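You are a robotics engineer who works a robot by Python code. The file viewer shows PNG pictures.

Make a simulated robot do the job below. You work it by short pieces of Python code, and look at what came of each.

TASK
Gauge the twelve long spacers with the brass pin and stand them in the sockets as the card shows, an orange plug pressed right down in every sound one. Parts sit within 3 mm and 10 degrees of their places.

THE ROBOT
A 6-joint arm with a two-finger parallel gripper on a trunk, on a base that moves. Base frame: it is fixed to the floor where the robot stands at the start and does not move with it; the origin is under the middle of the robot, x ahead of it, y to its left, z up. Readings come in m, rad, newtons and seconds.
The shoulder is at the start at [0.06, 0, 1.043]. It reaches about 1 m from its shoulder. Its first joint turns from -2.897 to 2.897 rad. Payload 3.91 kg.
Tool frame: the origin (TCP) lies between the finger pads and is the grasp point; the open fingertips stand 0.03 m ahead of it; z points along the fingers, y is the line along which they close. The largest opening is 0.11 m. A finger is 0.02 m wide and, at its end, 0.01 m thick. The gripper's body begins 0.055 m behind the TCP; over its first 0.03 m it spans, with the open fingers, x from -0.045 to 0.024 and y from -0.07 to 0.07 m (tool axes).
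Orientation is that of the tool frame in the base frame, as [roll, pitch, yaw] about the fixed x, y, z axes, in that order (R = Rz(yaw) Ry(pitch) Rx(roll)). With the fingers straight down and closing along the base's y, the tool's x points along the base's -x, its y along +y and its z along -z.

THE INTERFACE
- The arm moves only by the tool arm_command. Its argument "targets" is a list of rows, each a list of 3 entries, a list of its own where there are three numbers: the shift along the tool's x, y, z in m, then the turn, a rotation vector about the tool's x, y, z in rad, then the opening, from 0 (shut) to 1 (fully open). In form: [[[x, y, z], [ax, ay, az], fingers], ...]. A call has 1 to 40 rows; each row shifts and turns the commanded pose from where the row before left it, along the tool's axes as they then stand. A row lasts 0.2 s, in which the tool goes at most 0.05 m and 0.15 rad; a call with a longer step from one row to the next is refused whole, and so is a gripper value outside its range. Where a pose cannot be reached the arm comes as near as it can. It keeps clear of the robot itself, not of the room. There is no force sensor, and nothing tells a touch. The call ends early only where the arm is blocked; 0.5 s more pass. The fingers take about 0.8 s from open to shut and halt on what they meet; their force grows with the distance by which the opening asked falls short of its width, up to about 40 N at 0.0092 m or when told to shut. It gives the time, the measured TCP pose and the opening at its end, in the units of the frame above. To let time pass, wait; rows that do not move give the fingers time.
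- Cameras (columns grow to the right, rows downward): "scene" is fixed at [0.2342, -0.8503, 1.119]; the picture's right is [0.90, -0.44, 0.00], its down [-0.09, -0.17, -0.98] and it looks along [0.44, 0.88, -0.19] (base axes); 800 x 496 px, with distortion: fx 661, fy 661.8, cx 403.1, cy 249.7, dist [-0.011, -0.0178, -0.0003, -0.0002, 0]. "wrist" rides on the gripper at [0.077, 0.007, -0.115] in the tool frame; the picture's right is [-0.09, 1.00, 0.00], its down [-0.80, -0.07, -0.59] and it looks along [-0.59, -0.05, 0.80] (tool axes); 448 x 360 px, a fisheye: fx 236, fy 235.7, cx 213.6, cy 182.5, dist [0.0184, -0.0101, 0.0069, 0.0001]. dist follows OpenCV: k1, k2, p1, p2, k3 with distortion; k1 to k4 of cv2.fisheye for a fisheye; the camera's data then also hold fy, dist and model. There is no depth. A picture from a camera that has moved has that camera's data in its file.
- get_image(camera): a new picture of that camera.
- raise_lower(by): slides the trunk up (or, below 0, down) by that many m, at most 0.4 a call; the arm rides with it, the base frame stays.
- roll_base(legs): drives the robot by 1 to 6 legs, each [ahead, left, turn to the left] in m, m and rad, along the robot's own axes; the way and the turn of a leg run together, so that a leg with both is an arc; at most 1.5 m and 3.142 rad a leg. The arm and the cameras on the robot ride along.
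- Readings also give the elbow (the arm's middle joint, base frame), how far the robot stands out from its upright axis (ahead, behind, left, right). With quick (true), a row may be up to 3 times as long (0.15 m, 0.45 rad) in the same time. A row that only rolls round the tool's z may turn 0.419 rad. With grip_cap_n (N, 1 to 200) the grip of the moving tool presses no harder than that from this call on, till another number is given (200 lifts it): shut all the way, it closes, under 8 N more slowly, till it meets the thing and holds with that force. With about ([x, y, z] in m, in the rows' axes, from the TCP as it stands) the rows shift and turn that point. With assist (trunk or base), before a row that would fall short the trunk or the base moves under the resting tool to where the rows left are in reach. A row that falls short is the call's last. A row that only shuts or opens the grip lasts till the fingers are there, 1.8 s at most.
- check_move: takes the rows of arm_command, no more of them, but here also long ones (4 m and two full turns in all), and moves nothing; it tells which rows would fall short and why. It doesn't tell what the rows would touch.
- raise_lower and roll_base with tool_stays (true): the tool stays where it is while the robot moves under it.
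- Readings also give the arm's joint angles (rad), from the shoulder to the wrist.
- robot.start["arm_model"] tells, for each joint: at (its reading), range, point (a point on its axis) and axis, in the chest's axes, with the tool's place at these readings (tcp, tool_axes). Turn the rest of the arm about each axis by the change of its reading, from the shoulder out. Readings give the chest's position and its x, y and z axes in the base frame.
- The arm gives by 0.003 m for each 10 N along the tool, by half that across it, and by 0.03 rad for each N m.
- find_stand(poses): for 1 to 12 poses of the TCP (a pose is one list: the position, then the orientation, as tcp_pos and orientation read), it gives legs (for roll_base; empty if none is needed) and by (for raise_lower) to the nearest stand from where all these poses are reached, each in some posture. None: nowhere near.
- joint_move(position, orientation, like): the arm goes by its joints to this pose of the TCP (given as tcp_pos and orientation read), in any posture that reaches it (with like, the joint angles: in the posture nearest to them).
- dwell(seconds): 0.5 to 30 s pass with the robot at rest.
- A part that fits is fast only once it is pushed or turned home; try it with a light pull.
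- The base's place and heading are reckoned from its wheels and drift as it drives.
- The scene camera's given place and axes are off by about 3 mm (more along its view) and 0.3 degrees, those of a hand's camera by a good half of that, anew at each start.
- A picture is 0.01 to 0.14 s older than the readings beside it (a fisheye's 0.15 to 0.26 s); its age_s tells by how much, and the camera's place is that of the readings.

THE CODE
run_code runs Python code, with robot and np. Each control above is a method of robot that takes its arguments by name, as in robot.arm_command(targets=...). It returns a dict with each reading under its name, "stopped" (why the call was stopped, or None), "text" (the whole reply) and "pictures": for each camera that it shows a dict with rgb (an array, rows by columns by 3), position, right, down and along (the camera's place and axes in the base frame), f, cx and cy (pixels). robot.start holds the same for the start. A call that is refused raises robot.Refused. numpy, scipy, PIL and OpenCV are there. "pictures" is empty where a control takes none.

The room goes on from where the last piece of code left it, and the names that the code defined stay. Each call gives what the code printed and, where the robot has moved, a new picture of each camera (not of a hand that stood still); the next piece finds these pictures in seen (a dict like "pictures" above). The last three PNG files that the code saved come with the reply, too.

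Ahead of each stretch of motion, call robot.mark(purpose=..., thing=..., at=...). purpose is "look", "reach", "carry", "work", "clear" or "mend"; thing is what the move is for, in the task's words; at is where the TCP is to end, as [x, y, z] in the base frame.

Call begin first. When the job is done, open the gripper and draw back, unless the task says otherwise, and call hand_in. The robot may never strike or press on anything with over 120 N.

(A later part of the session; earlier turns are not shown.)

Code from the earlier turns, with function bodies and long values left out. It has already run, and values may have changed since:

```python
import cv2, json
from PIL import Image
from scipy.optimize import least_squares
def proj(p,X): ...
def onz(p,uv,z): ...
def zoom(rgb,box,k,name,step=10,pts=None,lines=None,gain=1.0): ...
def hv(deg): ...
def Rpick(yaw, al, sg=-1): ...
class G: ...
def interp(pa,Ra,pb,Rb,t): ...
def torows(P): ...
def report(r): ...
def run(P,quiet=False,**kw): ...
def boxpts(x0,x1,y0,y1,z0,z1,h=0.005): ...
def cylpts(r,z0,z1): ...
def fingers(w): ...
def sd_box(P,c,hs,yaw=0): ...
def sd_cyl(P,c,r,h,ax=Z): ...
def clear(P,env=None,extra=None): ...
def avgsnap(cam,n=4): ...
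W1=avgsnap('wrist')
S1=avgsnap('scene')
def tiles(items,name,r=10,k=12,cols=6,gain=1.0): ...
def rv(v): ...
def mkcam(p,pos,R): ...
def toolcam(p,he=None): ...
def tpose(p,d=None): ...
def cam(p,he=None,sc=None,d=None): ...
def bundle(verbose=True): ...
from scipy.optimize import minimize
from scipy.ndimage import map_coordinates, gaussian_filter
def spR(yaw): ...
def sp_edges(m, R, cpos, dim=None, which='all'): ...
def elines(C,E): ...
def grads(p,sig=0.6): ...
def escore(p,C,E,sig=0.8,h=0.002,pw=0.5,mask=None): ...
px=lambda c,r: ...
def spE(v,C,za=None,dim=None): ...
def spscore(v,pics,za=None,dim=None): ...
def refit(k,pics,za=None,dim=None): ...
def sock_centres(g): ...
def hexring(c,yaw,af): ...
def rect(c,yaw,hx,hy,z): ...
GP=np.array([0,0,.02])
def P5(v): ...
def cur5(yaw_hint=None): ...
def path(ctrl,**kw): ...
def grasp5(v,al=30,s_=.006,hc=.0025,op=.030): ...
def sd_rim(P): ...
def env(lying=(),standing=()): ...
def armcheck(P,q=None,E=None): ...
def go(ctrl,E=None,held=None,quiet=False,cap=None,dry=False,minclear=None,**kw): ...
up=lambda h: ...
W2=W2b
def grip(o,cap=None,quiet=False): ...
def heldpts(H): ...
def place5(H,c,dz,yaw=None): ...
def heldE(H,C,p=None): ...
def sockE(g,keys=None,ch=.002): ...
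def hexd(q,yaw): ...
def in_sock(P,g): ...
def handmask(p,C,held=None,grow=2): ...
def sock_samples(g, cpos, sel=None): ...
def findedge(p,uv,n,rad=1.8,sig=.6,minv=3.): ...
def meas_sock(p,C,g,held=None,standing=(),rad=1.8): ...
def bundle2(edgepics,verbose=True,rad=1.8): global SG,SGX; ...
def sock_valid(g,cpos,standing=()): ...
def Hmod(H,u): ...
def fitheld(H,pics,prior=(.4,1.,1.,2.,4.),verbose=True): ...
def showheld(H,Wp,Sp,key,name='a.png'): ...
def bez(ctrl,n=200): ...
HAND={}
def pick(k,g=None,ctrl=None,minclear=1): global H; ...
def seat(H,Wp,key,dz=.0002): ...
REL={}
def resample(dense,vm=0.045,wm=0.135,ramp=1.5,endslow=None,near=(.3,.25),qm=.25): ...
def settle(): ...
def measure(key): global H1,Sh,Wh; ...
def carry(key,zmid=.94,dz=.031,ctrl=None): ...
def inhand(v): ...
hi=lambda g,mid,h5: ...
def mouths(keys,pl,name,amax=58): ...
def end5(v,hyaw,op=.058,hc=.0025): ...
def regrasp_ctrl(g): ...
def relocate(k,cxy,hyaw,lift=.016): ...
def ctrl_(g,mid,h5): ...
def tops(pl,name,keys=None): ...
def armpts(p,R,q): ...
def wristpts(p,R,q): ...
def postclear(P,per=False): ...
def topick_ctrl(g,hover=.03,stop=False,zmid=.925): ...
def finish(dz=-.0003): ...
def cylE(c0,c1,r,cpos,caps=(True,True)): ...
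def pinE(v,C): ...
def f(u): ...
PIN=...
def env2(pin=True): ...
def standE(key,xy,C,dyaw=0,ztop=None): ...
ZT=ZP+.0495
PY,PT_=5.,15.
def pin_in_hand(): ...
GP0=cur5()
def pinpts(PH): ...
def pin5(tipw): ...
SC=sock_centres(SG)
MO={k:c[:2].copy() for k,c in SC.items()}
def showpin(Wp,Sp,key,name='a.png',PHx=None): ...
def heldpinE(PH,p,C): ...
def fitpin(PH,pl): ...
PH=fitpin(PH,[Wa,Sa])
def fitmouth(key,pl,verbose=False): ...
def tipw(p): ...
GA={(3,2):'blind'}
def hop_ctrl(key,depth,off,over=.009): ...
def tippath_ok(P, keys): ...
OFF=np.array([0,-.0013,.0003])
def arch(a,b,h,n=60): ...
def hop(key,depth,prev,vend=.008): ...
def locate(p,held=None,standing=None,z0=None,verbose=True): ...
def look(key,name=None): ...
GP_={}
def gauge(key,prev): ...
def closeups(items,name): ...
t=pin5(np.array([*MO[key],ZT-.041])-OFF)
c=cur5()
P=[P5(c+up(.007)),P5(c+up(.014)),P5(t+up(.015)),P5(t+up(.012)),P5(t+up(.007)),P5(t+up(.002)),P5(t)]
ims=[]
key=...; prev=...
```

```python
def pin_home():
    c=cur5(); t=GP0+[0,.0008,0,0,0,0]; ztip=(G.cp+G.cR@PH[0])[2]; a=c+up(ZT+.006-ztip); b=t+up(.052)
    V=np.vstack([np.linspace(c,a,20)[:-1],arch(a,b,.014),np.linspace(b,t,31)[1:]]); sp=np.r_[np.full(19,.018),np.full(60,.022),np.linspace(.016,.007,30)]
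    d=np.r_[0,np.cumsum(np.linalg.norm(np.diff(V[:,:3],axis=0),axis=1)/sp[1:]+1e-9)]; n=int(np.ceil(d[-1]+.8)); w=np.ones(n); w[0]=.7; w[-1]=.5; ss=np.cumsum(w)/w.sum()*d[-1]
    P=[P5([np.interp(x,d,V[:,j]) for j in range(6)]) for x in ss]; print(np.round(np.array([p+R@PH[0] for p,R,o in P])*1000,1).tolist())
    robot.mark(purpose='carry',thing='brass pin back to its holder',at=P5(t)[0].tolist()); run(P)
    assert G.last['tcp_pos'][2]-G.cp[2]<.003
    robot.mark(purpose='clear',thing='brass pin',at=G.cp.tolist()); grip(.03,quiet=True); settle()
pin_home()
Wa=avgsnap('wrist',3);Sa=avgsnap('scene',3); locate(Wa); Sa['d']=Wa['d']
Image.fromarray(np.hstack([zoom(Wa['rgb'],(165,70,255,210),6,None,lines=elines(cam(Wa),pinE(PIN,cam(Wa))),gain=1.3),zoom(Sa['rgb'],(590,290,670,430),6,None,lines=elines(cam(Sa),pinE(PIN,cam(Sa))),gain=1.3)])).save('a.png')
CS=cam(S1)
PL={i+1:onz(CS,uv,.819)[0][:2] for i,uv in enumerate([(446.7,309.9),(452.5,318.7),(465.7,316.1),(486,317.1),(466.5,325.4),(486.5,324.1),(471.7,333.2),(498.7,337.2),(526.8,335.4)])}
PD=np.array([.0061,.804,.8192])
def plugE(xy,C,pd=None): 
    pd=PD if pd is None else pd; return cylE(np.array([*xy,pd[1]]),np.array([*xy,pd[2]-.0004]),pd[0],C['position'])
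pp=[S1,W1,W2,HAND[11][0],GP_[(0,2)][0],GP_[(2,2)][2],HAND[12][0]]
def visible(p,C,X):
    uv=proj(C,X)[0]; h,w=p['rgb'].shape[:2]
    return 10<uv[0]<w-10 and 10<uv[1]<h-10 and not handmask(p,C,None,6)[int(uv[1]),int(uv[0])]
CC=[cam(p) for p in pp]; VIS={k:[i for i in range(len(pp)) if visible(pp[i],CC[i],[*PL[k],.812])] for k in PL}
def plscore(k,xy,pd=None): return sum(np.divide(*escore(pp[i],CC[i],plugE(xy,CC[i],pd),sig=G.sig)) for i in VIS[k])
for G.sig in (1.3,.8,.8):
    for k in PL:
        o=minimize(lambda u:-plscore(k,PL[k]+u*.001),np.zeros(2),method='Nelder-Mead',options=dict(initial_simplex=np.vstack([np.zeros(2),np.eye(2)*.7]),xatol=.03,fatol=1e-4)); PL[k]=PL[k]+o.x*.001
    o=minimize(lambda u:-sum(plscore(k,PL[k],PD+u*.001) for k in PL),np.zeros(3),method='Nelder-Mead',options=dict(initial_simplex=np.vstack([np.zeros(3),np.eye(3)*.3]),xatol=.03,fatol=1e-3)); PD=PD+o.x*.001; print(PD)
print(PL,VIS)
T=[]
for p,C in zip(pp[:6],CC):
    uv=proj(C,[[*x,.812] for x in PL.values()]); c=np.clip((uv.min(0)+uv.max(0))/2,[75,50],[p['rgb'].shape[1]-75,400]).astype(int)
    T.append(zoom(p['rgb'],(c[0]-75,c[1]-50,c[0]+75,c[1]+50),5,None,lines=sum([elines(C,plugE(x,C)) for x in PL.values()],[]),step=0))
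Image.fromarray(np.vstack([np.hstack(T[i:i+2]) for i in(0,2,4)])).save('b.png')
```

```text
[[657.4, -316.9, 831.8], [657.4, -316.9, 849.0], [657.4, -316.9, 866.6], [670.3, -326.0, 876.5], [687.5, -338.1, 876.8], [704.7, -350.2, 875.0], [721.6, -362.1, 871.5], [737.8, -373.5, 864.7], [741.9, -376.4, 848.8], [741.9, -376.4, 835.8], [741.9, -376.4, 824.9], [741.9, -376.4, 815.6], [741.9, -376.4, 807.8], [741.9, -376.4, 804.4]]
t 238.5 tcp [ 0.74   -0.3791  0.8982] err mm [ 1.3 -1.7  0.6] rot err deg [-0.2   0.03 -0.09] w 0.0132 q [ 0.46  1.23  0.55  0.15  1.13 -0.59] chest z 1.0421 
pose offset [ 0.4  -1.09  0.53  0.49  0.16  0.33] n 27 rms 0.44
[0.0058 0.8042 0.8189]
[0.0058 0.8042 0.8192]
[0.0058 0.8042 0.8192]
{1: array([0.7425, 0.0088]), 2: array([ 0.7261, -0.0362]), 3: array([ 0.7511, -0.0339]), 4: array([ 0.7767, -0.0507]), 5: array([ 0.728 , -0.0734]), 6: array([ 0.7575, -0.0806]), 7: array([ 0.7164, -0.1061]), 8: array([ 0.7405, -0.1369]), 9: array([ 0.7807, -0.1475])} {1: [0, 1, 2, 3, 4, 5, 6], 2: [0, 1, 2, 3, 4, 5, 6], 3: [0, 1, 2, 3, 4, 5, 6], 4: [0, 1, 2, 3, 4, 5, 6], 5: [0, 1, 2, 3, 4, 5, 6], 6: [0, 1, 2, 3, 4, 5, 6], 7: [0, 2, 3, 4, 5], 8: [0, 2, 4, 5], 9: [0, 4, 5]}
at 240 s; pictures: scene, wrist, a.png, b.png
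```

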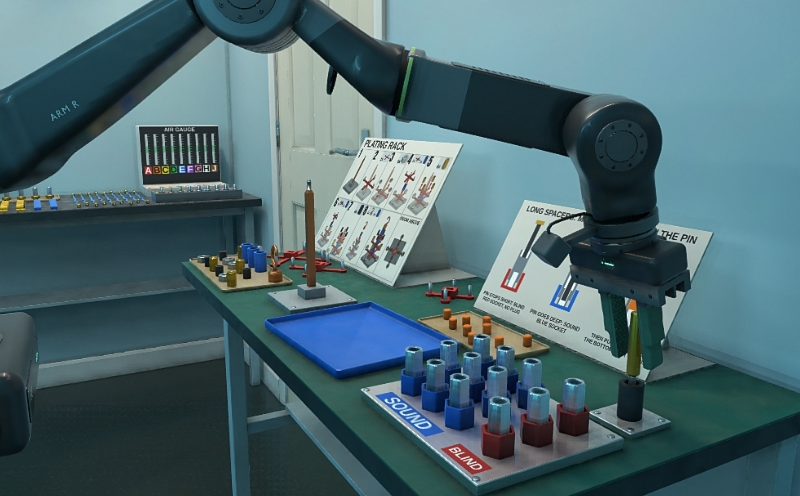

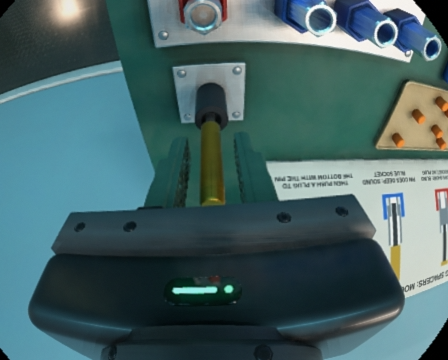

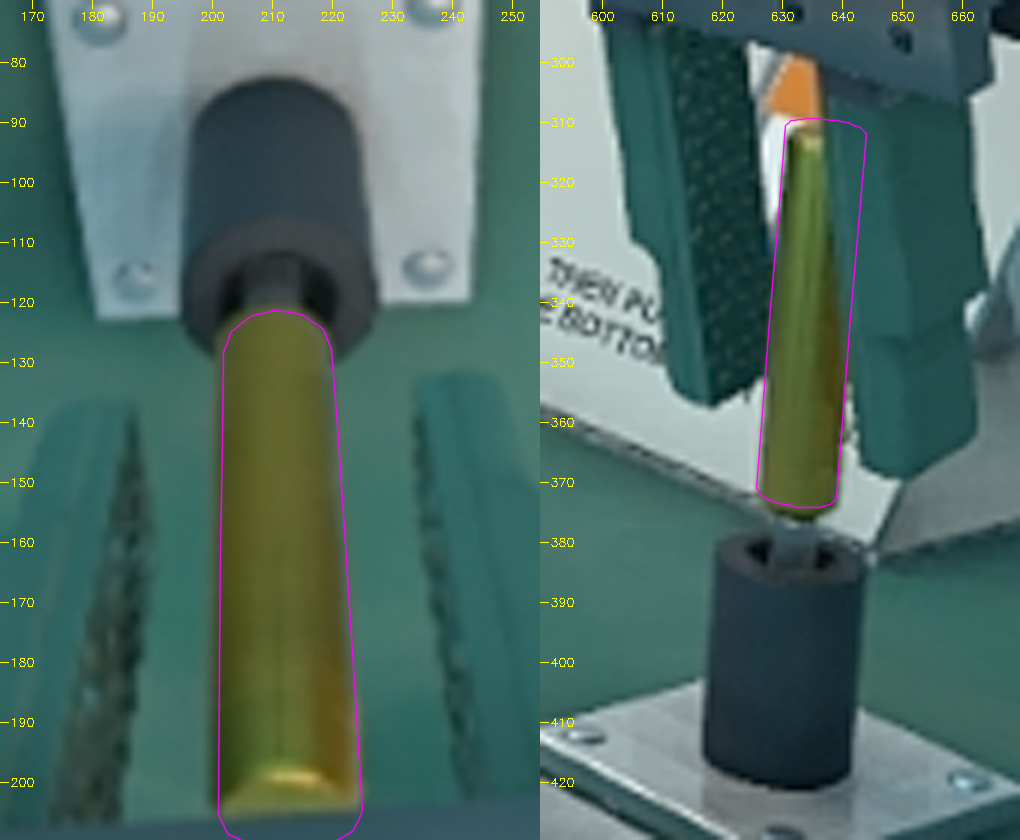

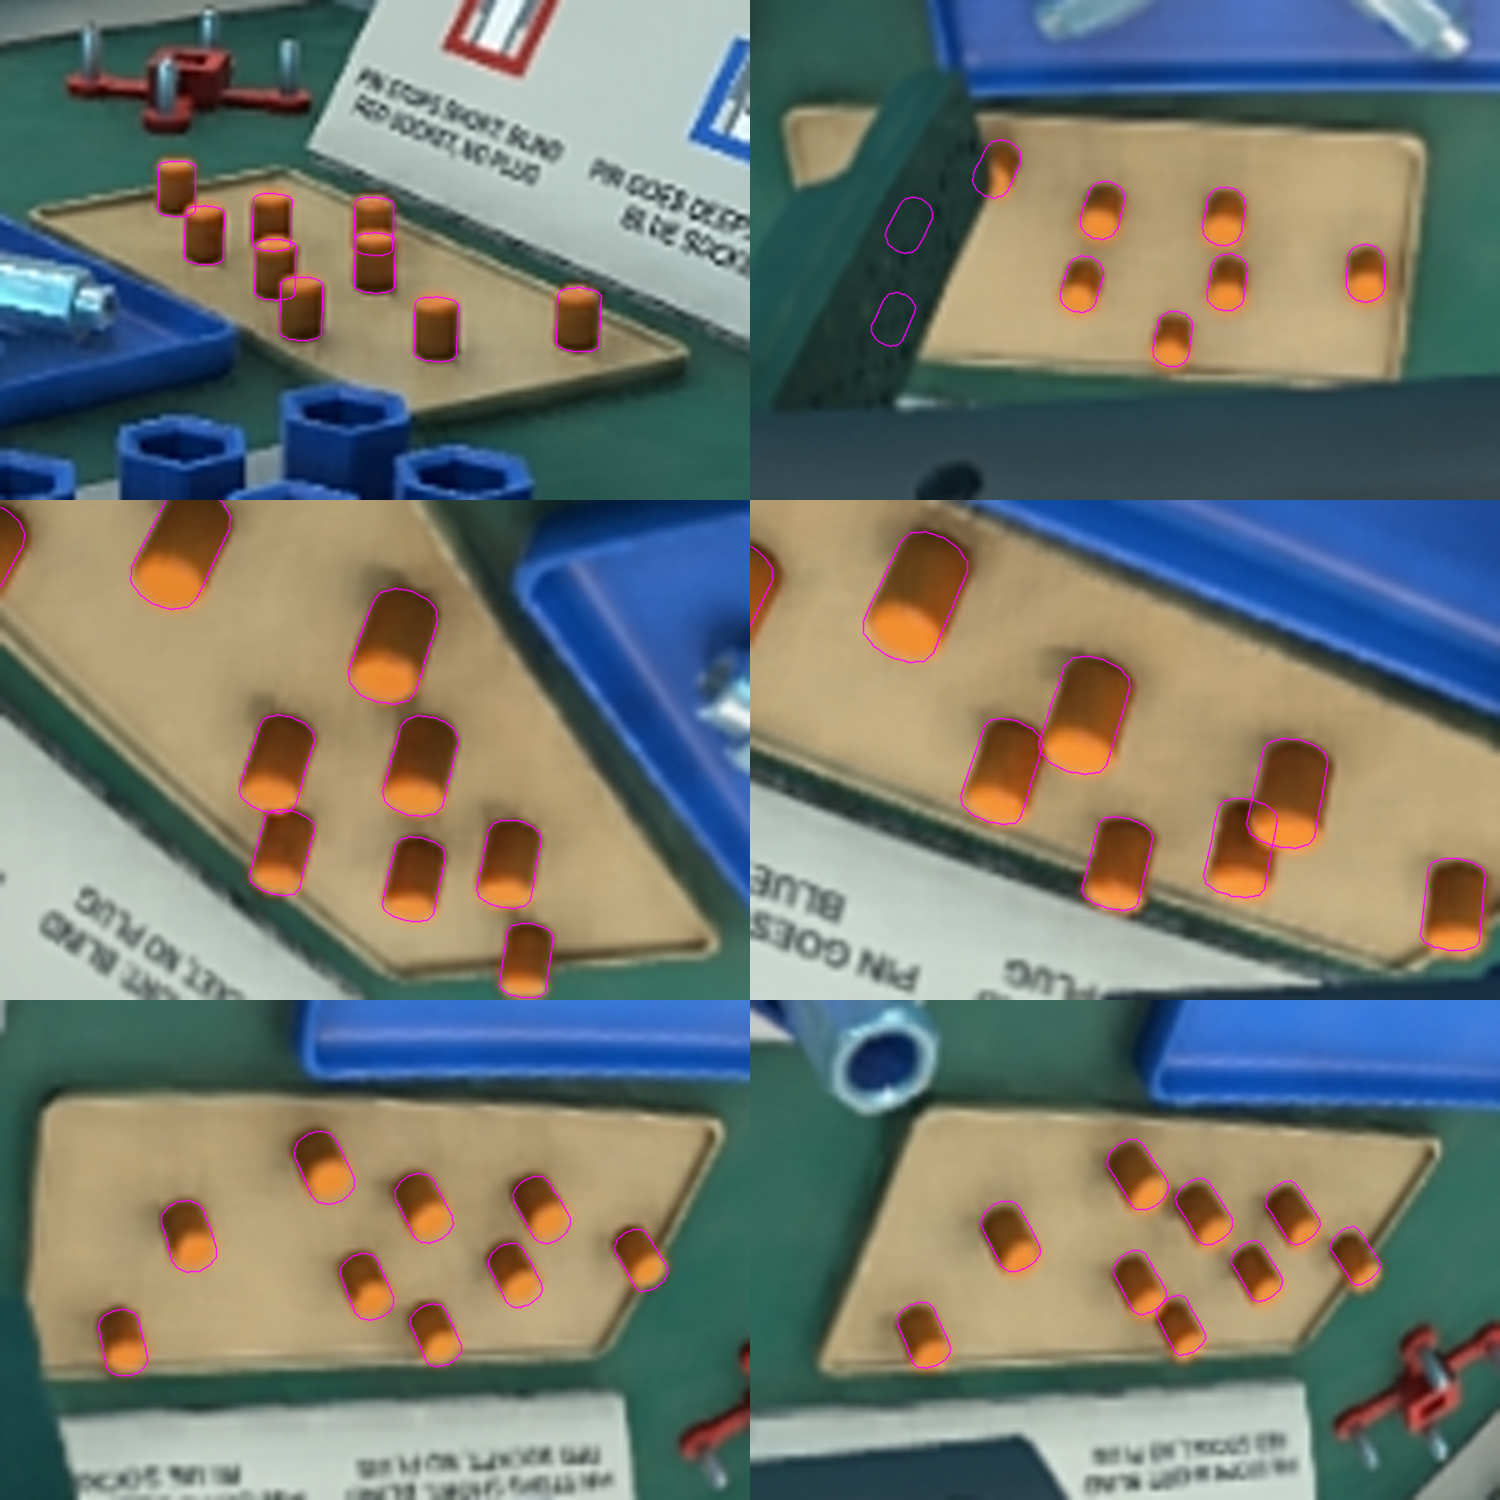

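```python
def ringfit(p,key,z,c0=None,held=None):
    C=cam(p); c0=MO[key] if c0 is None else c0; lum=p['rgb'].astype(float)@[.4,.5,.1]; m=handmask(p,C,p.get('hp') if held is None else held,1)
    ang=np.arange(0,2*np.pi,np.pi/18); rs=np.arange(.0046,.0086,.0001); dirs=np.stack([np.cos(ang),np.sin(ang),0*ang],1)
    Pw=np.array([*c0,z])+dirs[:,None]*rs[None,:,None]; uv=proj(C,Pw.reshape(-1,3)).reshape(len(ang),len(rs),2); h,w=lum.shape
    if uv.min()<3 or uv[...,0].max()>w-4 or uv[...,1].max()>h-4: return None
    I=map_coordinates(lum,[uv[...,1],uv[...,0]],order=3); ok=map_coordinates(m,[uv[...,1],uv[...,0]],order=0).max(1)==0
    if ok.sum()<16: return None
    lo=np.median(I[ok,:6]); hi=np.percentile(I[ok,-12:].max(1),35); th=(lo+hi)/2
    if hi-lo<15: return None
    pts=[]
    for a in np.where(ok)[0]:
        j=np.where(I[a]>th)[0]
        if len(j) and j[0]>0: j=j[0]; r=rs[j-1]+(th-I[a,j-1])/(I[a,j]-I[a,j-1])*.0001; pts.append(dirs[a,:2]*r)
    if len(pts)<14: return None
    pts=np.array(pts)*1000; o=least_squares(lambda v:np.r_[np.linalg.norm(pts-v[:2],axis=1)-v[2],(v[2]-6.5)*1.5],[0,0,6.5],loss='soft_l1',f_scale=.25)
    return c0+o.x[:2]*.001,o.x[2],len(pts),np.rad2deg(np.arccos((C['position']-[*c0,z])[2]/np.linalg.norm(C['position']-[*c0,z])))
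order=[(2,0),(1,0),(0,0),(0,1),(0,2),(1,2),(1,1),(2,1),(2,2)]
WP=[(GP_[k][2],i) for i,k in enumerate(order) if len(GP_[k])>2 and k!=(1,1)]
for z in (ZT-.0005,ZT-.0015):
  print(z)
  for j,key in enumerate(order):
    R_=[(ringfit(p,key,z),i) for p,i in WP if i!=j]; R_=[(r,i) for r,i in R_ if r is not None and r[3]<45]
    old=[ringfit(p,key,z) for p in (REL[(0,0)][0],HAND[10][-1],REL[(0,1)][0],REL[key][0])]; old=[r for r in old if r is not None and r[3]<50]
    print(key,'gauge pics',[np.round((r[0]-SC[key][:2])*1000,1).tolist() for r,i in R_],'| placing pics',[np.round((r[0]-SC[key][:2])*1000,1).tolist() for r in old])
```

```text
0.8605
(2, 0) gauge pics [[-0.7, 0.6]] | placing pics [[0.2, 0.8]]
(1, 0) gauge pics [[-0.5, 0.0]] | placing pics [[-0.6, 0.9], [-0.1, 0.5], [0.0, 0.9]]
(0, 0) gauge pics [[-0.6, 0.1]] | placing pics [[-0.8, -0.1], [-0.8, -0.1]]
(0, 1) gauge pics [[-1.7, -0.5], [-0.4, -0.0], [-0.4, 0.1]] | placing pics [[0.4, -0.1], [0.2, -0.2], [0.4, -0.4], [0.4, -0.4]]
(0, 2) gauge pics [[-2.3, -0.6], [-0.4, -0.4]] | placing pics [[-0.1, -0.2], [0.2, -0.2], [0.2, -1.4]]
(1, 2) gauge pics [[-0.8, -0.5]] | placing pics [[-0.6, -0.8], [-0.2, -0.2]]
(1, 1) gauge pics [[-1.7, 1.0], [-0.1, -0.0], [-0.3, -0.1]] | placing pics [[-0.6, 0.6], [-0.1, 0.7], [-0.1, -0.2]]
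(2, 1) gauge pics [[-1.8, 0.9], [-1.1, -0.3]] | placing pics [[0.1, 1.0]]
Traceback (most recent call last):
  File "code81", line 24, in <module>
    old=[ringfit(p,key,z) for p in (REL[(0,0)][0],HAND[10][-1],REL[(0,1)][0],REL[key][0])]; old=[r for r in old if r is not None and r[3]<50]
                                                                             ~~~^^^^^
KeyError: (2, 2)
at 240 s; pictures: none, as the robot has not moved
```

```python
for k,v in {(2,0):(0,.6),(1,0):(-.1,.3),(0,0):(-.4,0),(0,1):(.2,-.2),(0,2):(.1,-.4),(1,2):(-.4,-.5),(1,1):(.1,0),(2,1):(-.3,.2),(2,2):(0,0)}.items(): MO[k]=SC[k][:2]+np.array(v)*.001
PLY=list(PL); PLUGGED={}; PLEN=.0153; ZPB=.804
def env3(skip=None):
    E=env2(); E.pop('plugs')
    E['ptray']=lambda P:sd_box(P,[.745,-.078,.805],[.052,.101,.003],3)
    rest=[k for k in PLY if k!=skip]
    if rest: E['plugs']=lambda P:np.min([sd_cyl(P,np.array([*PL[k],.8117]),.006,.0077) for k in rest],0)
    if PLUGGED: E['set plugs']=lambda P:np.min([sd_cyl(P,np.array([*MO[k],.862]),.006,.008) for k in PLUGGED],0)
    return E
def plug5(k,op=.022): return np.array([*PL[k],ZPB+.0083+.01,5.,0,op])+np.r_[-POFF[:2],0,0,0,0]
POFF=np.array([.0002,-.0006,0])
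def plugpts(m): return np.array([m+np.array([.006*np.cos(t),.006*np.sin(t),-h]) for h in(0,.007,.015) for t in np.arange(0,6.28,.785)])
def pickplug(k,ctrl=None):
    global PM
    g=plug5(k); c=cur5()
    if ctrl is None:
        a=c+up(.035); a[5]=.022; mid=(c+g)/2; mid[2]=.905; mid[5]=.022; ctrl=[a,mid,g+up(.065),g+up(.03),g]
    robot.mark(purpose='reach',thing='orange plug',at=P5(g)[0].tolist())
    go(ctrl,env3(k),minclear=1.5,quiet=True); grip(0,30); PLY.remove(k); G.pk=k
    PM=np.array([0,.0003,.03+.0083]); assert .0105<G.last['width']<.0135
g=plug5(9); c=cur5(); bk=np.r_[-hv(PY),0,0,0]
ctrl=[c+bk*.035+up(.012),c+bk*.045+up(.03)+[0,.04,0,0,-4,0],np.array([.74,-.22,.90,5,3,.022]),g+up(.065),g+up(.03),g]
P=go(ctrl,env3(9),dry=True); print(robot.check_move(targets=torows(P))['text'])
```

```text
clear {'ptray/fing': (4.3, 11), 'pin/fing': (5.7, 1), 'table/fing': (9.3, 11)} {'n': 12, 'maxstep': [0.07, 0.06, 0.1, 0.04, 0.06, 0.08], 'lim': 0.51, 'j6min': 1.1, 'arm': {}}
every row is in reach
at 240 s; pictures: scene, wrist
```

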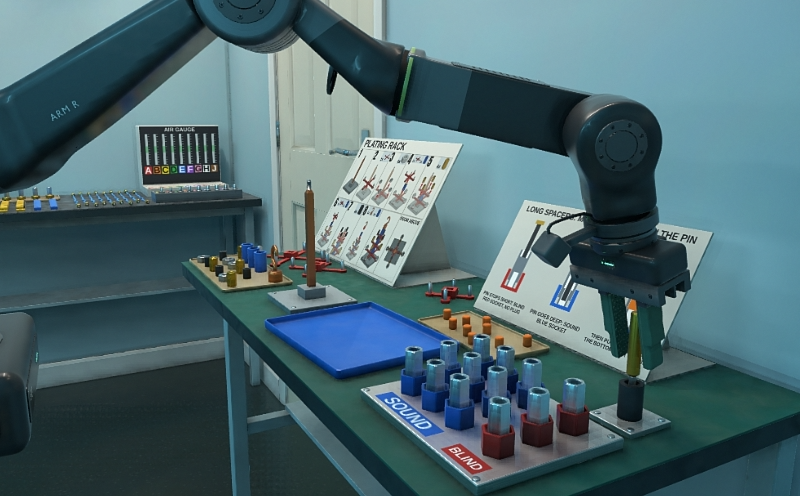

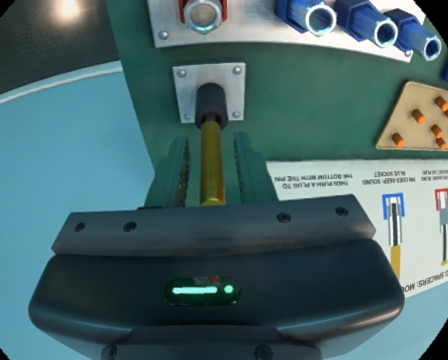

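```python
_clear=clear
def clear(P,env=None,extra=None):
    if len(P)<2: return _clear(P,env,extra)
    Q=[P[0]]
    for a,b in zip(P[:-1],P[1:]):
        n=int(np.linalg.norm(b[0]-a[0])/.012)+1
        Q+=[(*interp(a[0],a[1],b[0],b[1],t),a[2]+(b[2]-a[2])*t) for t in np.arange(1,n+1)/n]
    return _clear(Q,env,extra)
ctrl=[c+bk*.03+up(.01),c+bk*.055+up(.02),c+bk*.05+up(.03)+[0,.06,0,0,-6,0],np.array([.745,-.21,.90,5,2,.022]),g+up(.06),g+up(.03),g]
go(ctrl,env3(9),dry=True)
pickplug(9,ctrl); report(G.last)
Wg=avgsnap('wrist',2);Sg=avgsnap('scene',2)
def heldplugE(m,p,C):
    tp,tR=tpose(p); b=tp+tR@m; return cylE(b,b-tR[:,2]*.015,.0059,C['position'])
u,v=proj(cam(Sg),[*PL[9],.815])[0].round().astype(int)
Image.fromarray(np.hstack([zoom(Wg['rgb'],(180,115,245,185),9,None,lines=l,step=0) for l in(None,elines(cam(Wg),heldplugE(PM,Wg,cam(Wg))))]+[zoom(Sg['rgb'],(u-25,v-40,u+25,v+30),9,None,step=0)])).save('a.png')
```

```text
clear {'ptray/fing': (4.3, 32), 'pin/fing': (7.0, 1), 'table/fing': (9.3, 32)} {'n': 12, 'maxstep': [0.07, 0.08, 0.13, 0.05, 0.06, 0.09], 'lim': 0.51, 'j6min': 1.08, 'arm': {}}
t 243.4 tcp [ 0.7815 -0.148   0.8425] err mm [ 1.  -1.1  0.2] rot err deg [-0.16  0.16  0.02] w 0.011 q [ 0.11  1.31  0.56 -0.    1.27 -0.2 ] chest z 1.0442 
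t 243.4 tcp [ 0.7815 -0.148   0.8425] err mm [ 1.  -1.1  0.2] rot err deg [-0.16  0.16  0.02] w 0.011 q [ 0.11  1.31  0.56 -0.    1.27 -0.2 ] chest z 1.0442
at 243 s; pictures: scene, wrist, a.png
```

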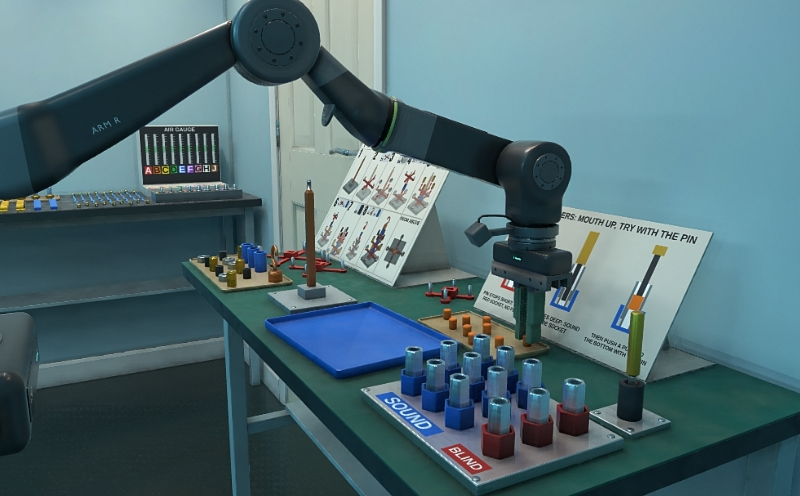

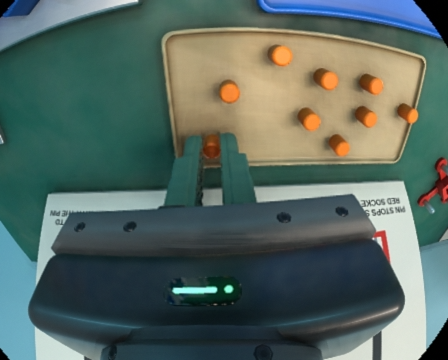

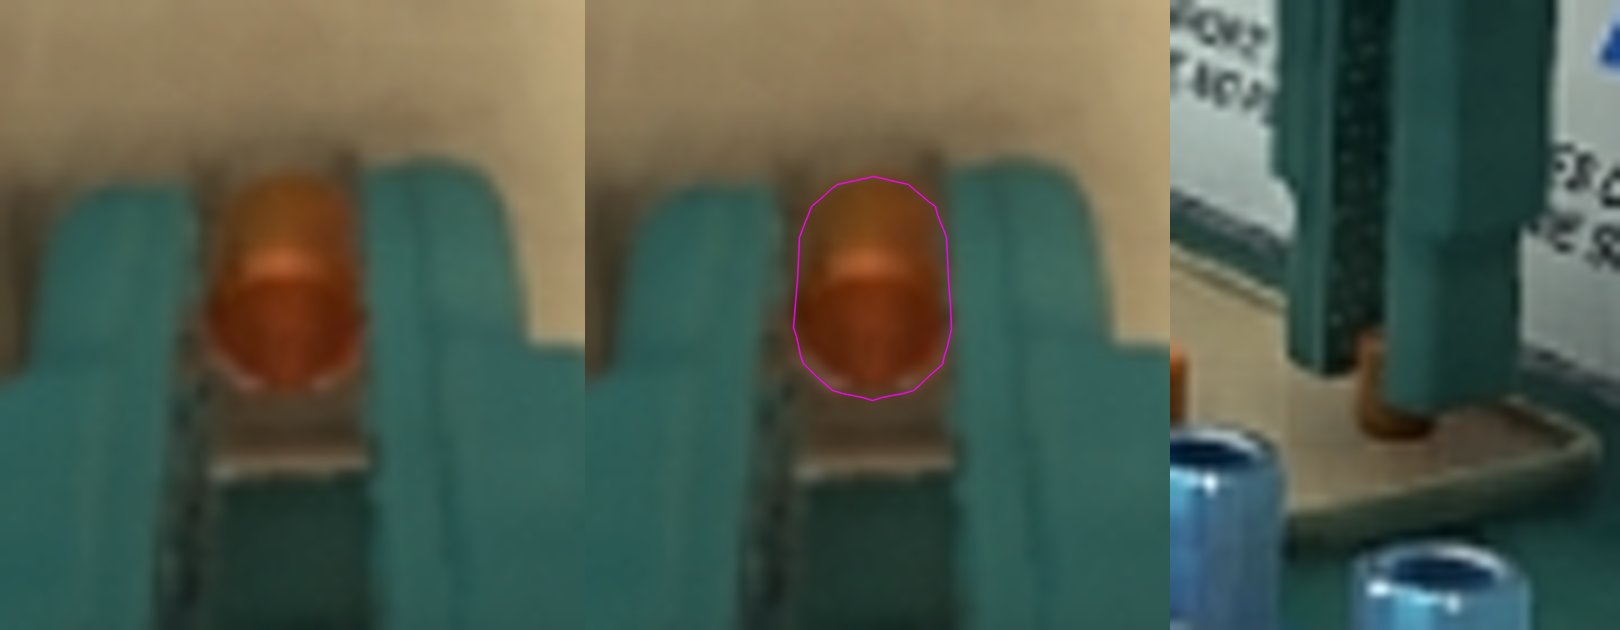

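```python
RV=Rpick(5,0)
def put5(key,h,off=None,m=None):
    off=POFF if off is None else off; m=PM if m is None else m
    p=np.array([*MO[key],ZT+h])-off-RV@m; return np.array([*(p+RV@GP),5.,0,0])
def fitplug(m,pl):
    CC=[cam(p) for p in pl]; ms=[None if p['model']=='fisheye' else 1.-handmask(p,C,None,0) for p,C in zip(pl,CC)]
    def f(u):
        t=0
        for p,C,k in zip(pl,CC,ms):
            a,b=escore(p,C,heldplugE(m+u*.001,p,C),mask=k,h=.0012); t+=a/max(b,10)
        return -t+.05*(u[0]**2+6*u[1]**2+u[2]**2)
    o=minimize(f,np.zeros(3),method='Nelder-Mead',options=dict(initial_simplex=np.vstack([np.zeros(3),np.eye(3)*.5]),xatol=.03,fatol=1e-4)); print('plug in hand',np.round(o.x,2)); return m+o.x*.001
def showplug(Wp,Sp,key,m,name='a.png'):
    Cw,Cs=cam(Wp),cam(Sp); u,v=proj(Cs,[*MO[key],ZT+.006])[0]
    A=[zoom(Wp['rgb'],(188,108,234,168),10,None,lines=l,gain=1.2,step=0) for l in (None,elines(Cw,heldplugE(m,Wp,Cw)+standE(key,MO[key],Cw)))]
    B=[zoom(Sp['rgb'],(round(u)-16,round(v)-25,round(u)+16,round(v)+25),12,None,lines=l,gain=1.2,step=0) for l in (None,elines(Cs,heldplugE(m,Sp,Cs)+standE(key,MO[key],Cs)))]
    im=np.hstack(A+B)
    if name: Image.fromarray(im).save(name)
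    return im
def carryplug(key):
    global Wh,Sh,PM1
    c=cur5(); h=put5(key,.006); a=c.copy(); a[2]=h[2]+.005; mid=(c+h)/2; mid[2]=h[2]+.03
    robot.mark(purpose='carry',thing='orange plug into a sound spacer',at=P5(put5(key,-.007))[0].tolist())
    go([c+up(.04),a+up(.02),mid,h+up(.028),h+up(.012),h],env3(),plugpts(PM),minclear=2,quiet=True,near=(.3,.2)); settle(); report(G.last)
    Wh=avgsnap('wrist',3);Sh=avgsnap('scene',3); locate(Wh,plugpts(PM)); Sh['d']=Wh['d']; PM1=fitplug(PM,[Wh,Sh]); G.key=key
    tp,tR=tpose(Wh); e=tp+tR@PM1-[*MO[key],ZT]; print('plug bottom - mouth',np.round(e*1000,2)); showplug(Wh,Sh,key,PM1); return e
e=carryplug((2,0))
```

```text
Traceback (most recent call last):
  File "code84", line 28, in <module>
    e=carryplug((2,0))
  File "code84", line 25, in carryplug
    go([c+up(.04),a+up(.02),mid,h+up(.028),h+up(.012),h],env3(),plugpts(PM),minclear=2,quiet=True,near=(.3,.2)); settle(); report(G.last)
    ~~^^^^^^^^^^^^^^^^^^^^^^^^^^^^^^^^^^^^^^^^^^^^^^^^^^^^^^^^^^^^^^^^^^^^^^^^^^^^^^^^^^^^^^^^^^^^^^^^^^^^^^^^^
  File "code17", line 8, in go
    assert not isinstance(a,str) and min([v[0] for v in c.values()]+list(a['arm'].values())+[99])>minclear,(c,a)
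           ^^^^^^^^^^^^^^^^^^^^^^^^^^^^^^^^^^^^^^^^^^^^^^^^^^^^^^^^^^^^^^^^^^^^^^^^^^^^^^^^^^^^^^^^^^^^^^^
AssertionError: ({'ptray/held': (np.float64(0.4), 0), 'standing/held': (np.float64(5.0), 35), 'table/held': (np.float64(5.4), 0), 'ptray/fing': (np.float64(8.7), 0), 'standing/fing': (np.float64(13.3), 35), 'table/fing': (np.float64(13.7), 0), 'plugs/fing': (np.float64(23.2), 0), 'plugs/held': (np.float64(29.4), 1)}, {'n': 13, 'maxstep': [0.06, 0.08, 0.12, 0.0, 0.06, 0.06], 'lim': 0.52, 'j6min': 1.02, 'arm': {}})
at 243 s; pictures: none, as the robot has not moved
```

```python
def carryplug(key):
    global Wh,Sh,PM1
    c=cur5(); h=put5(key,.006); a=c.copy(); a[2]=h[2]+.005; mid=(c+h)/2; mid[2]=h[2]+.03; E=env3(); E.pop('ptray')
    robot.mark(purpose='carry',thing='orange plug into a sound spacer',at=P5(put5(key,-.007))[0].tolist())
    go([c+up(.04),a+up(.02),mid,h+up(.028),h+up(.012),h],E,plugpts(PM),minclear=2,quiet=True,near=(.3,.2)); settle(); report(G.last)
    Wh=avgsnap('wrist',3);Sh=avgsnap('scene',3); locate(Wh,plugpts(PM)); Sh['d']=Wh['d']; PM1=fitplug(PM,[Wh,Sh]); G.key=key
    tp,tR=tpose(Wh); e=tp+tR@PM1-[*MO[key],ZT]; print('plug bottom - mouth',np.round(e*1000,2)); showplug(Wh,Sh,key,PM1); return e
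e=carryplug((2,0))
```

```text
t 246.9 tcp [ 0.5663 -0.3236  0.9055] err mm [ 0.9 -2.3  0.2] rot err deg [-0.16  0.1  -0.04] w 0.011 q [ 0.46  0.92  1.19 -0.    1.02 -0.54] chest z 1.0418 
pose offset [ 0.27 -1.02 -0.37 -2.38 -2.65 -0.04] n 151 rms 0.6
plug in hand [-0.24 -0.05  1.04]
plug bottom - mouth [ 0.42 -0.55  4.59]
at 247 s; pictures: scene, wrist, a.png
```

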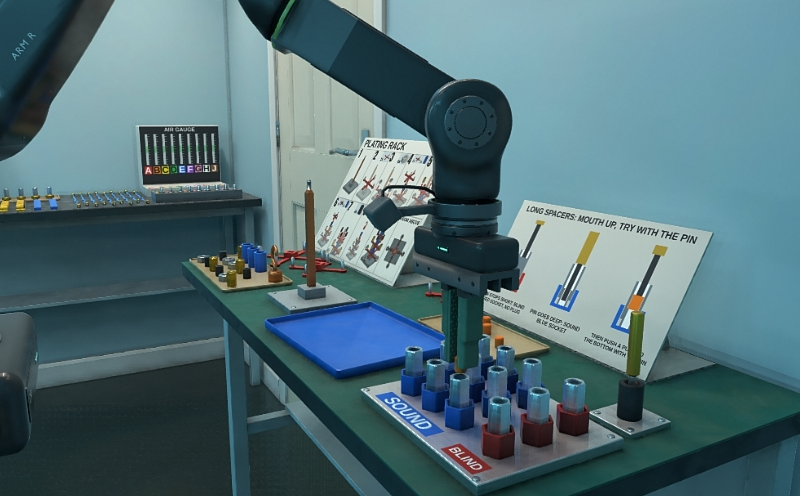

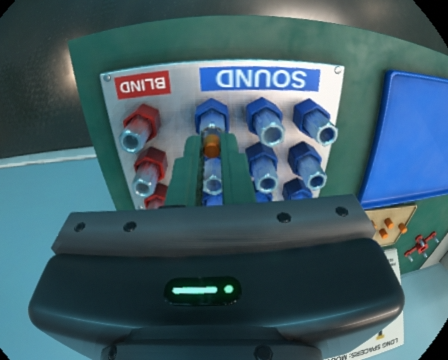

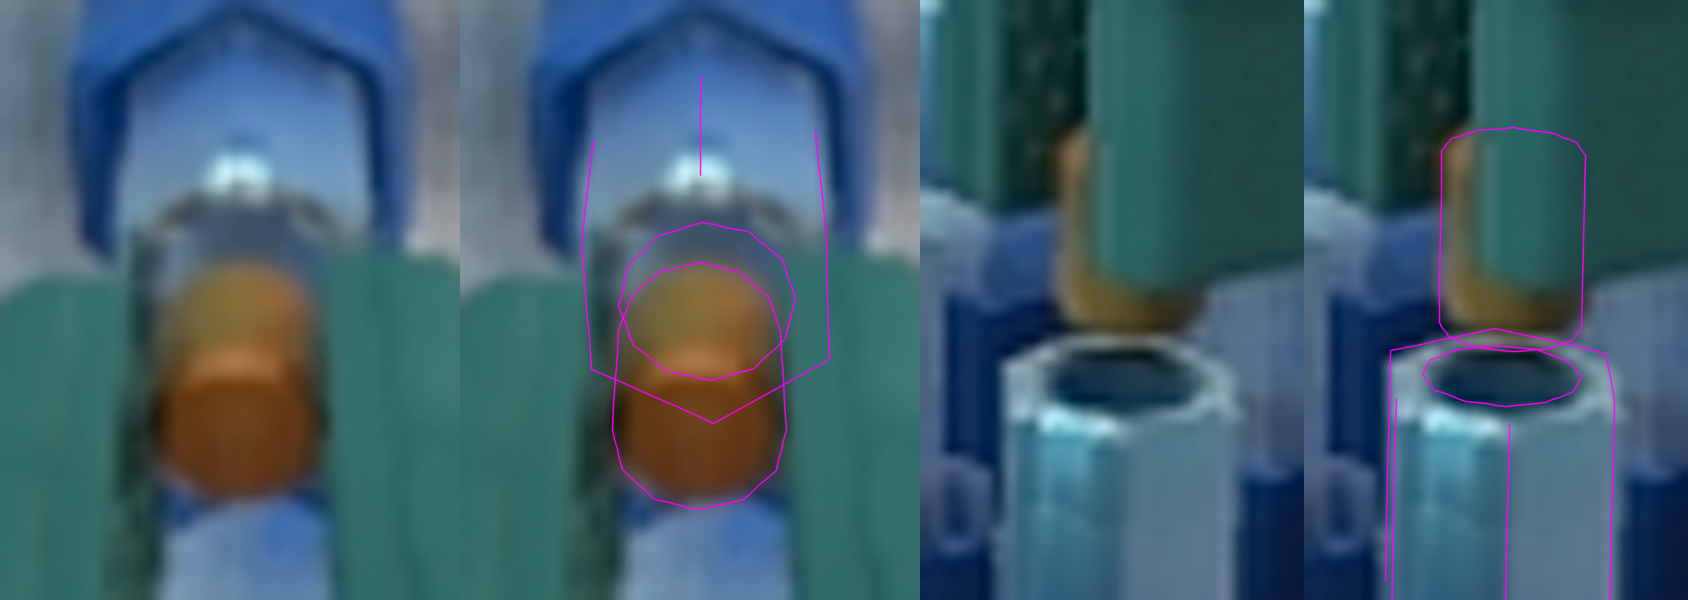

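```python
print(e, G.key, G.pk, PLY, cur5())
```

```text
[ 0.0004 -0.0006  0.0046] (2, 0) 9 [1, 2, 3, 4, 5, 6, 7, 8] [ 0.5654 -0.3213  0.8853  5.      0.      0.    ]
at 247 s; pictures: none, as the robot has not moved
```

```python
im=showplug(Wh,Sh,(2,0),PM1,'a.png')
Image.fromarray(np.asarray(Sh['rgb']).astype(np.uint8)).save('b.png')
Image.fromarray(np.asarray(Wh['rgb']).astype(np.uint8)).resize((896,720),Image.LANCZOS).save('c.png')
print(PM,PM1,G.cp,G.last['tcp_pos'])
```

```text
[0.     0.0003 0.0383] [-0.0002  0.0002  0.0393] [ 0.5654 -0.3213  0.9053] [0.5663, -0.3236, 0.9055]
at 247 s; pictures: a.png, b.png, c.png
```

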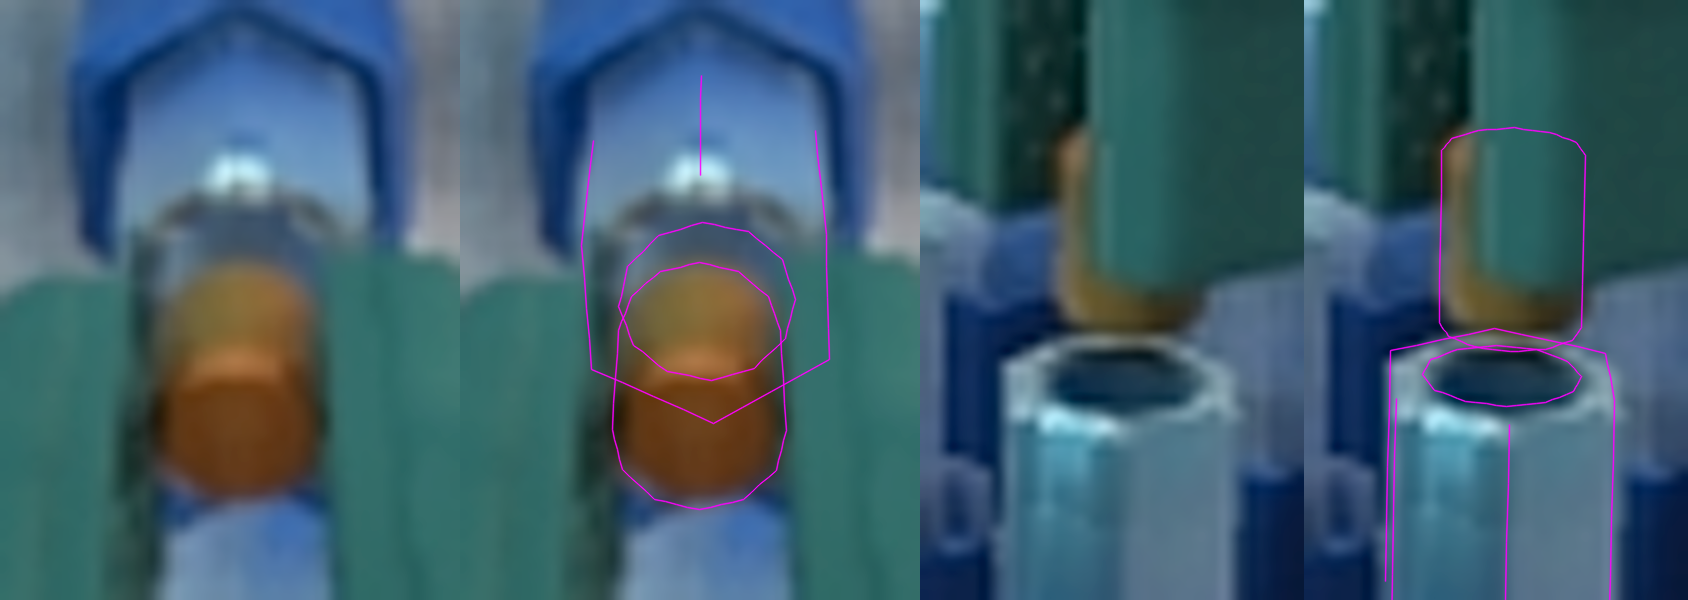

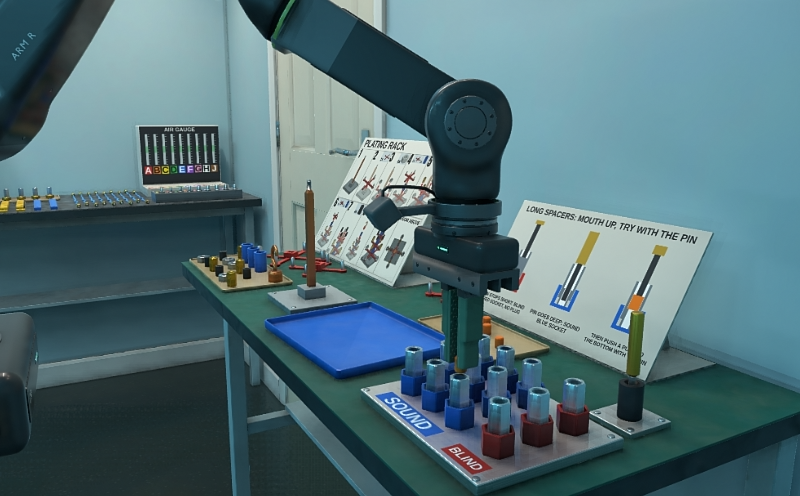

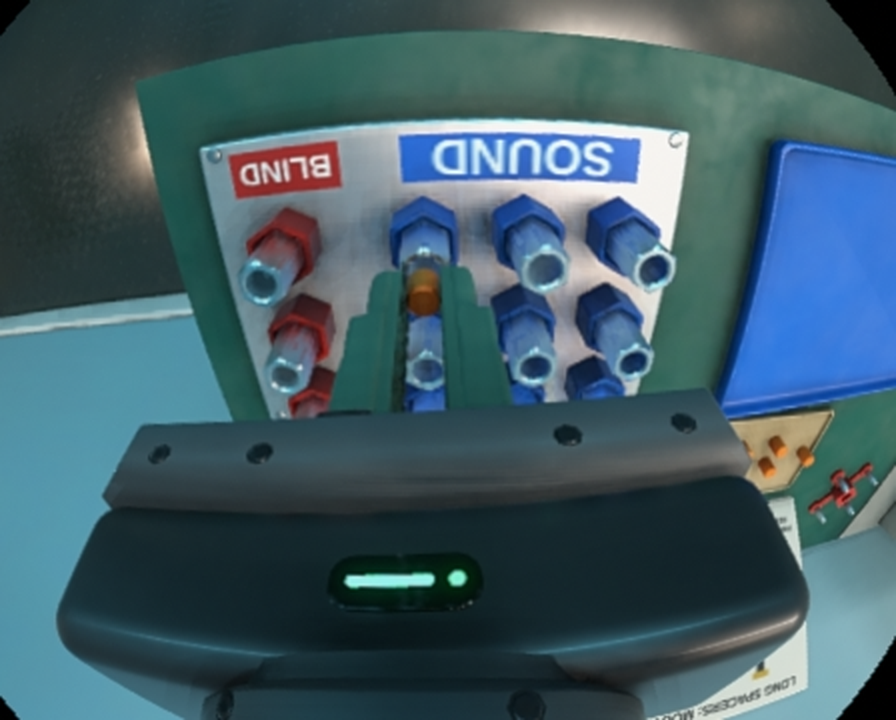

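```python
def lower_plug(e,dz):
    c=cur5(); t=c+np.r_[-e[0],-e[1],-dz,0,0,0]; a=c+np.r_[-e[0],-e[1],-.002,0,0,0]
    P=[P5(v) for v in (a,a+(t-a)*.35,a+(t-a)*.7,a+(t-a)*.92,t)]
    run(P)
lower_plug(e,.012)
settle();report(G.last)
Wb=avgsnap('wrist',3);Sb=avgsnap('scene',3); locate(Wb,plugpts(PM)); Sb['d']=Wb['d']; PM2=fitplug(PM,[Wb,Sb]); showplug(Wb,Sb,G.key,PM)
```

```text
t 248.3 tcp [ 0.5663 -0.3232  0.8933] err mm [ 1.4 -2.4  0. ] rot err deg [-0.16  0.1  -0.04] w 0.011 q [ 0.46  0.94  1.2  -0.    1.   -0.54] chest z 1.0418 
t 248.8 tcp [ 0.5663 -0.3233  0.8933] err mm [ 1.4 -2.5  0. ] rot err deg [-0.16  0.1  -0.04] w 0.011 q [ 0.46  0.94  1.2  -0.    1.   -0.54] chest z 1.0418 
pose offset [ 0.42 -1.2  -0.32 -4.66  0.75 -0.81] n 141 rms 0.59
plug in hand [ 0.03 -0.1   0.97]
at 249 s; pictures: scene, wrist, a.png
```

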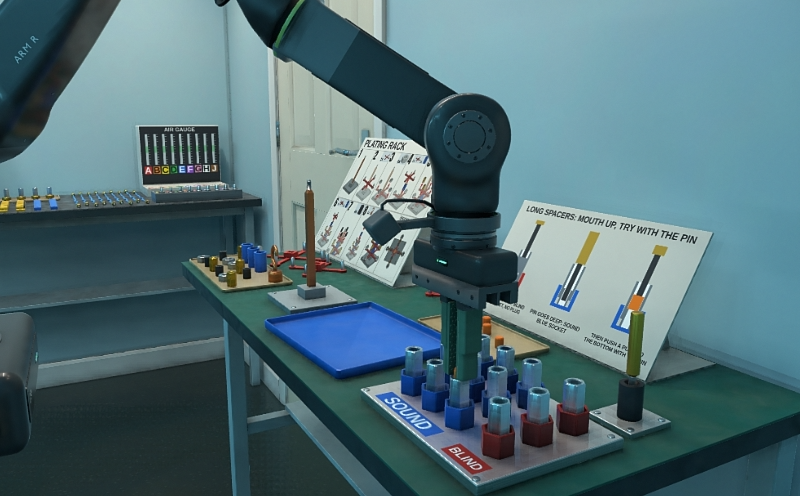

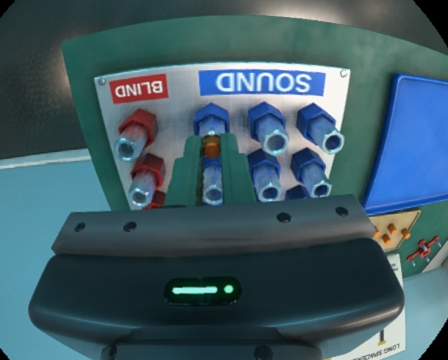

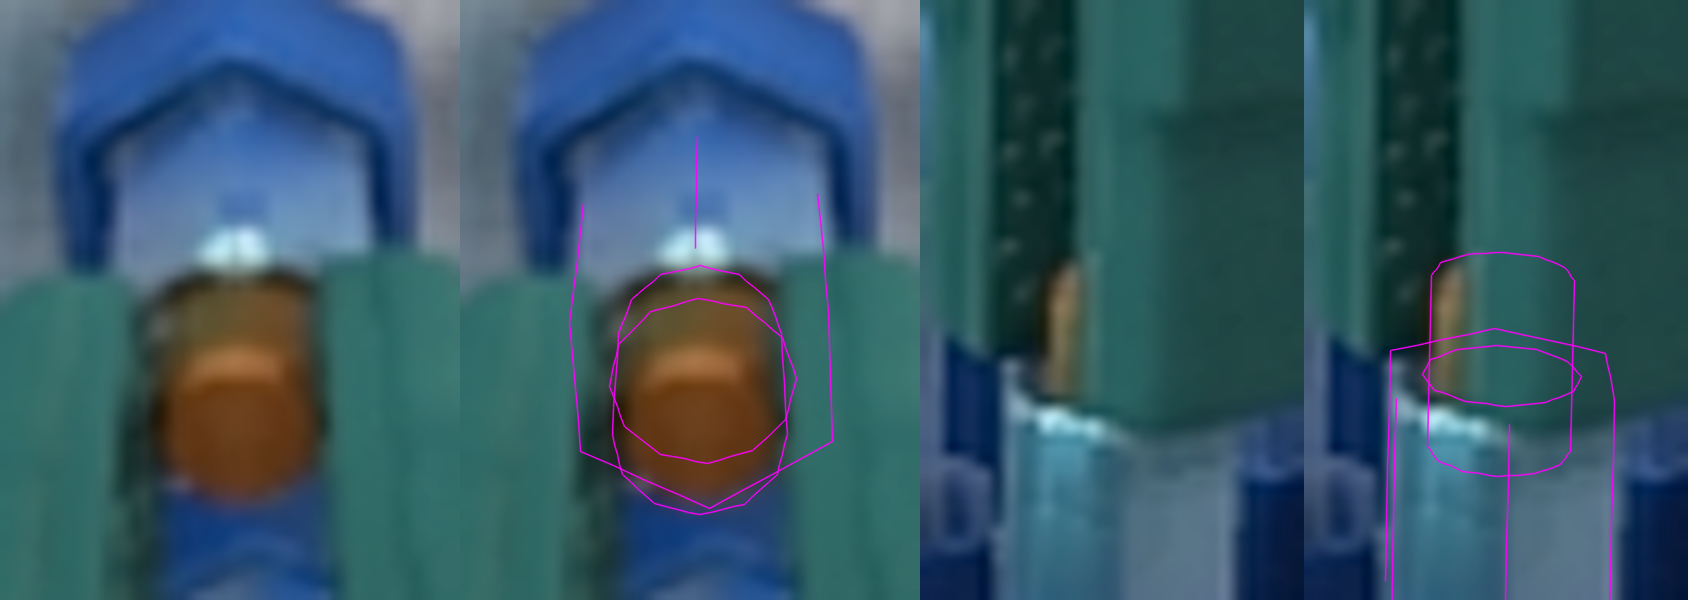

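```python
def release_plug():
    robot.mark(purpose='clear',thing='orange plug',at=G.cp.tolist()); grip(.022,quiet=True); PLUGGED[G.key]=G.pk
def seemouth(key,name='a.png'):
    W=avgsnap('wrist',2);S=avgsnap('scene',2); u,v=proj(cam(S),[*MO[key],ZT+.006])[0]
    im=np.hstack([zoom(W['rgb'],(181,108,241,168),10,None,gain=1.2,step=0),zoom(S['rgb'],(round(u)-22,round(v)-25,round(u)+22,round(v)+25),12,None,gain=1.2,step=0)])
    if name: Image.fromarray(im).save(name)
    return im
release_plug(); report(G.last); seemouth(G.key);
```

```text
t 249.3 tcp [ 0.5668 -0.3229  0.8933] err mm [ 1.9 -2.1  0. ] rot err deg [-0.17  0.22 -0.04] w 0.0221 q [ 0.46  0.94  1.2  -0.    1.   -0.54] chest z 1.0418
at 249 s; pictures: scene, wrist, a.png
```

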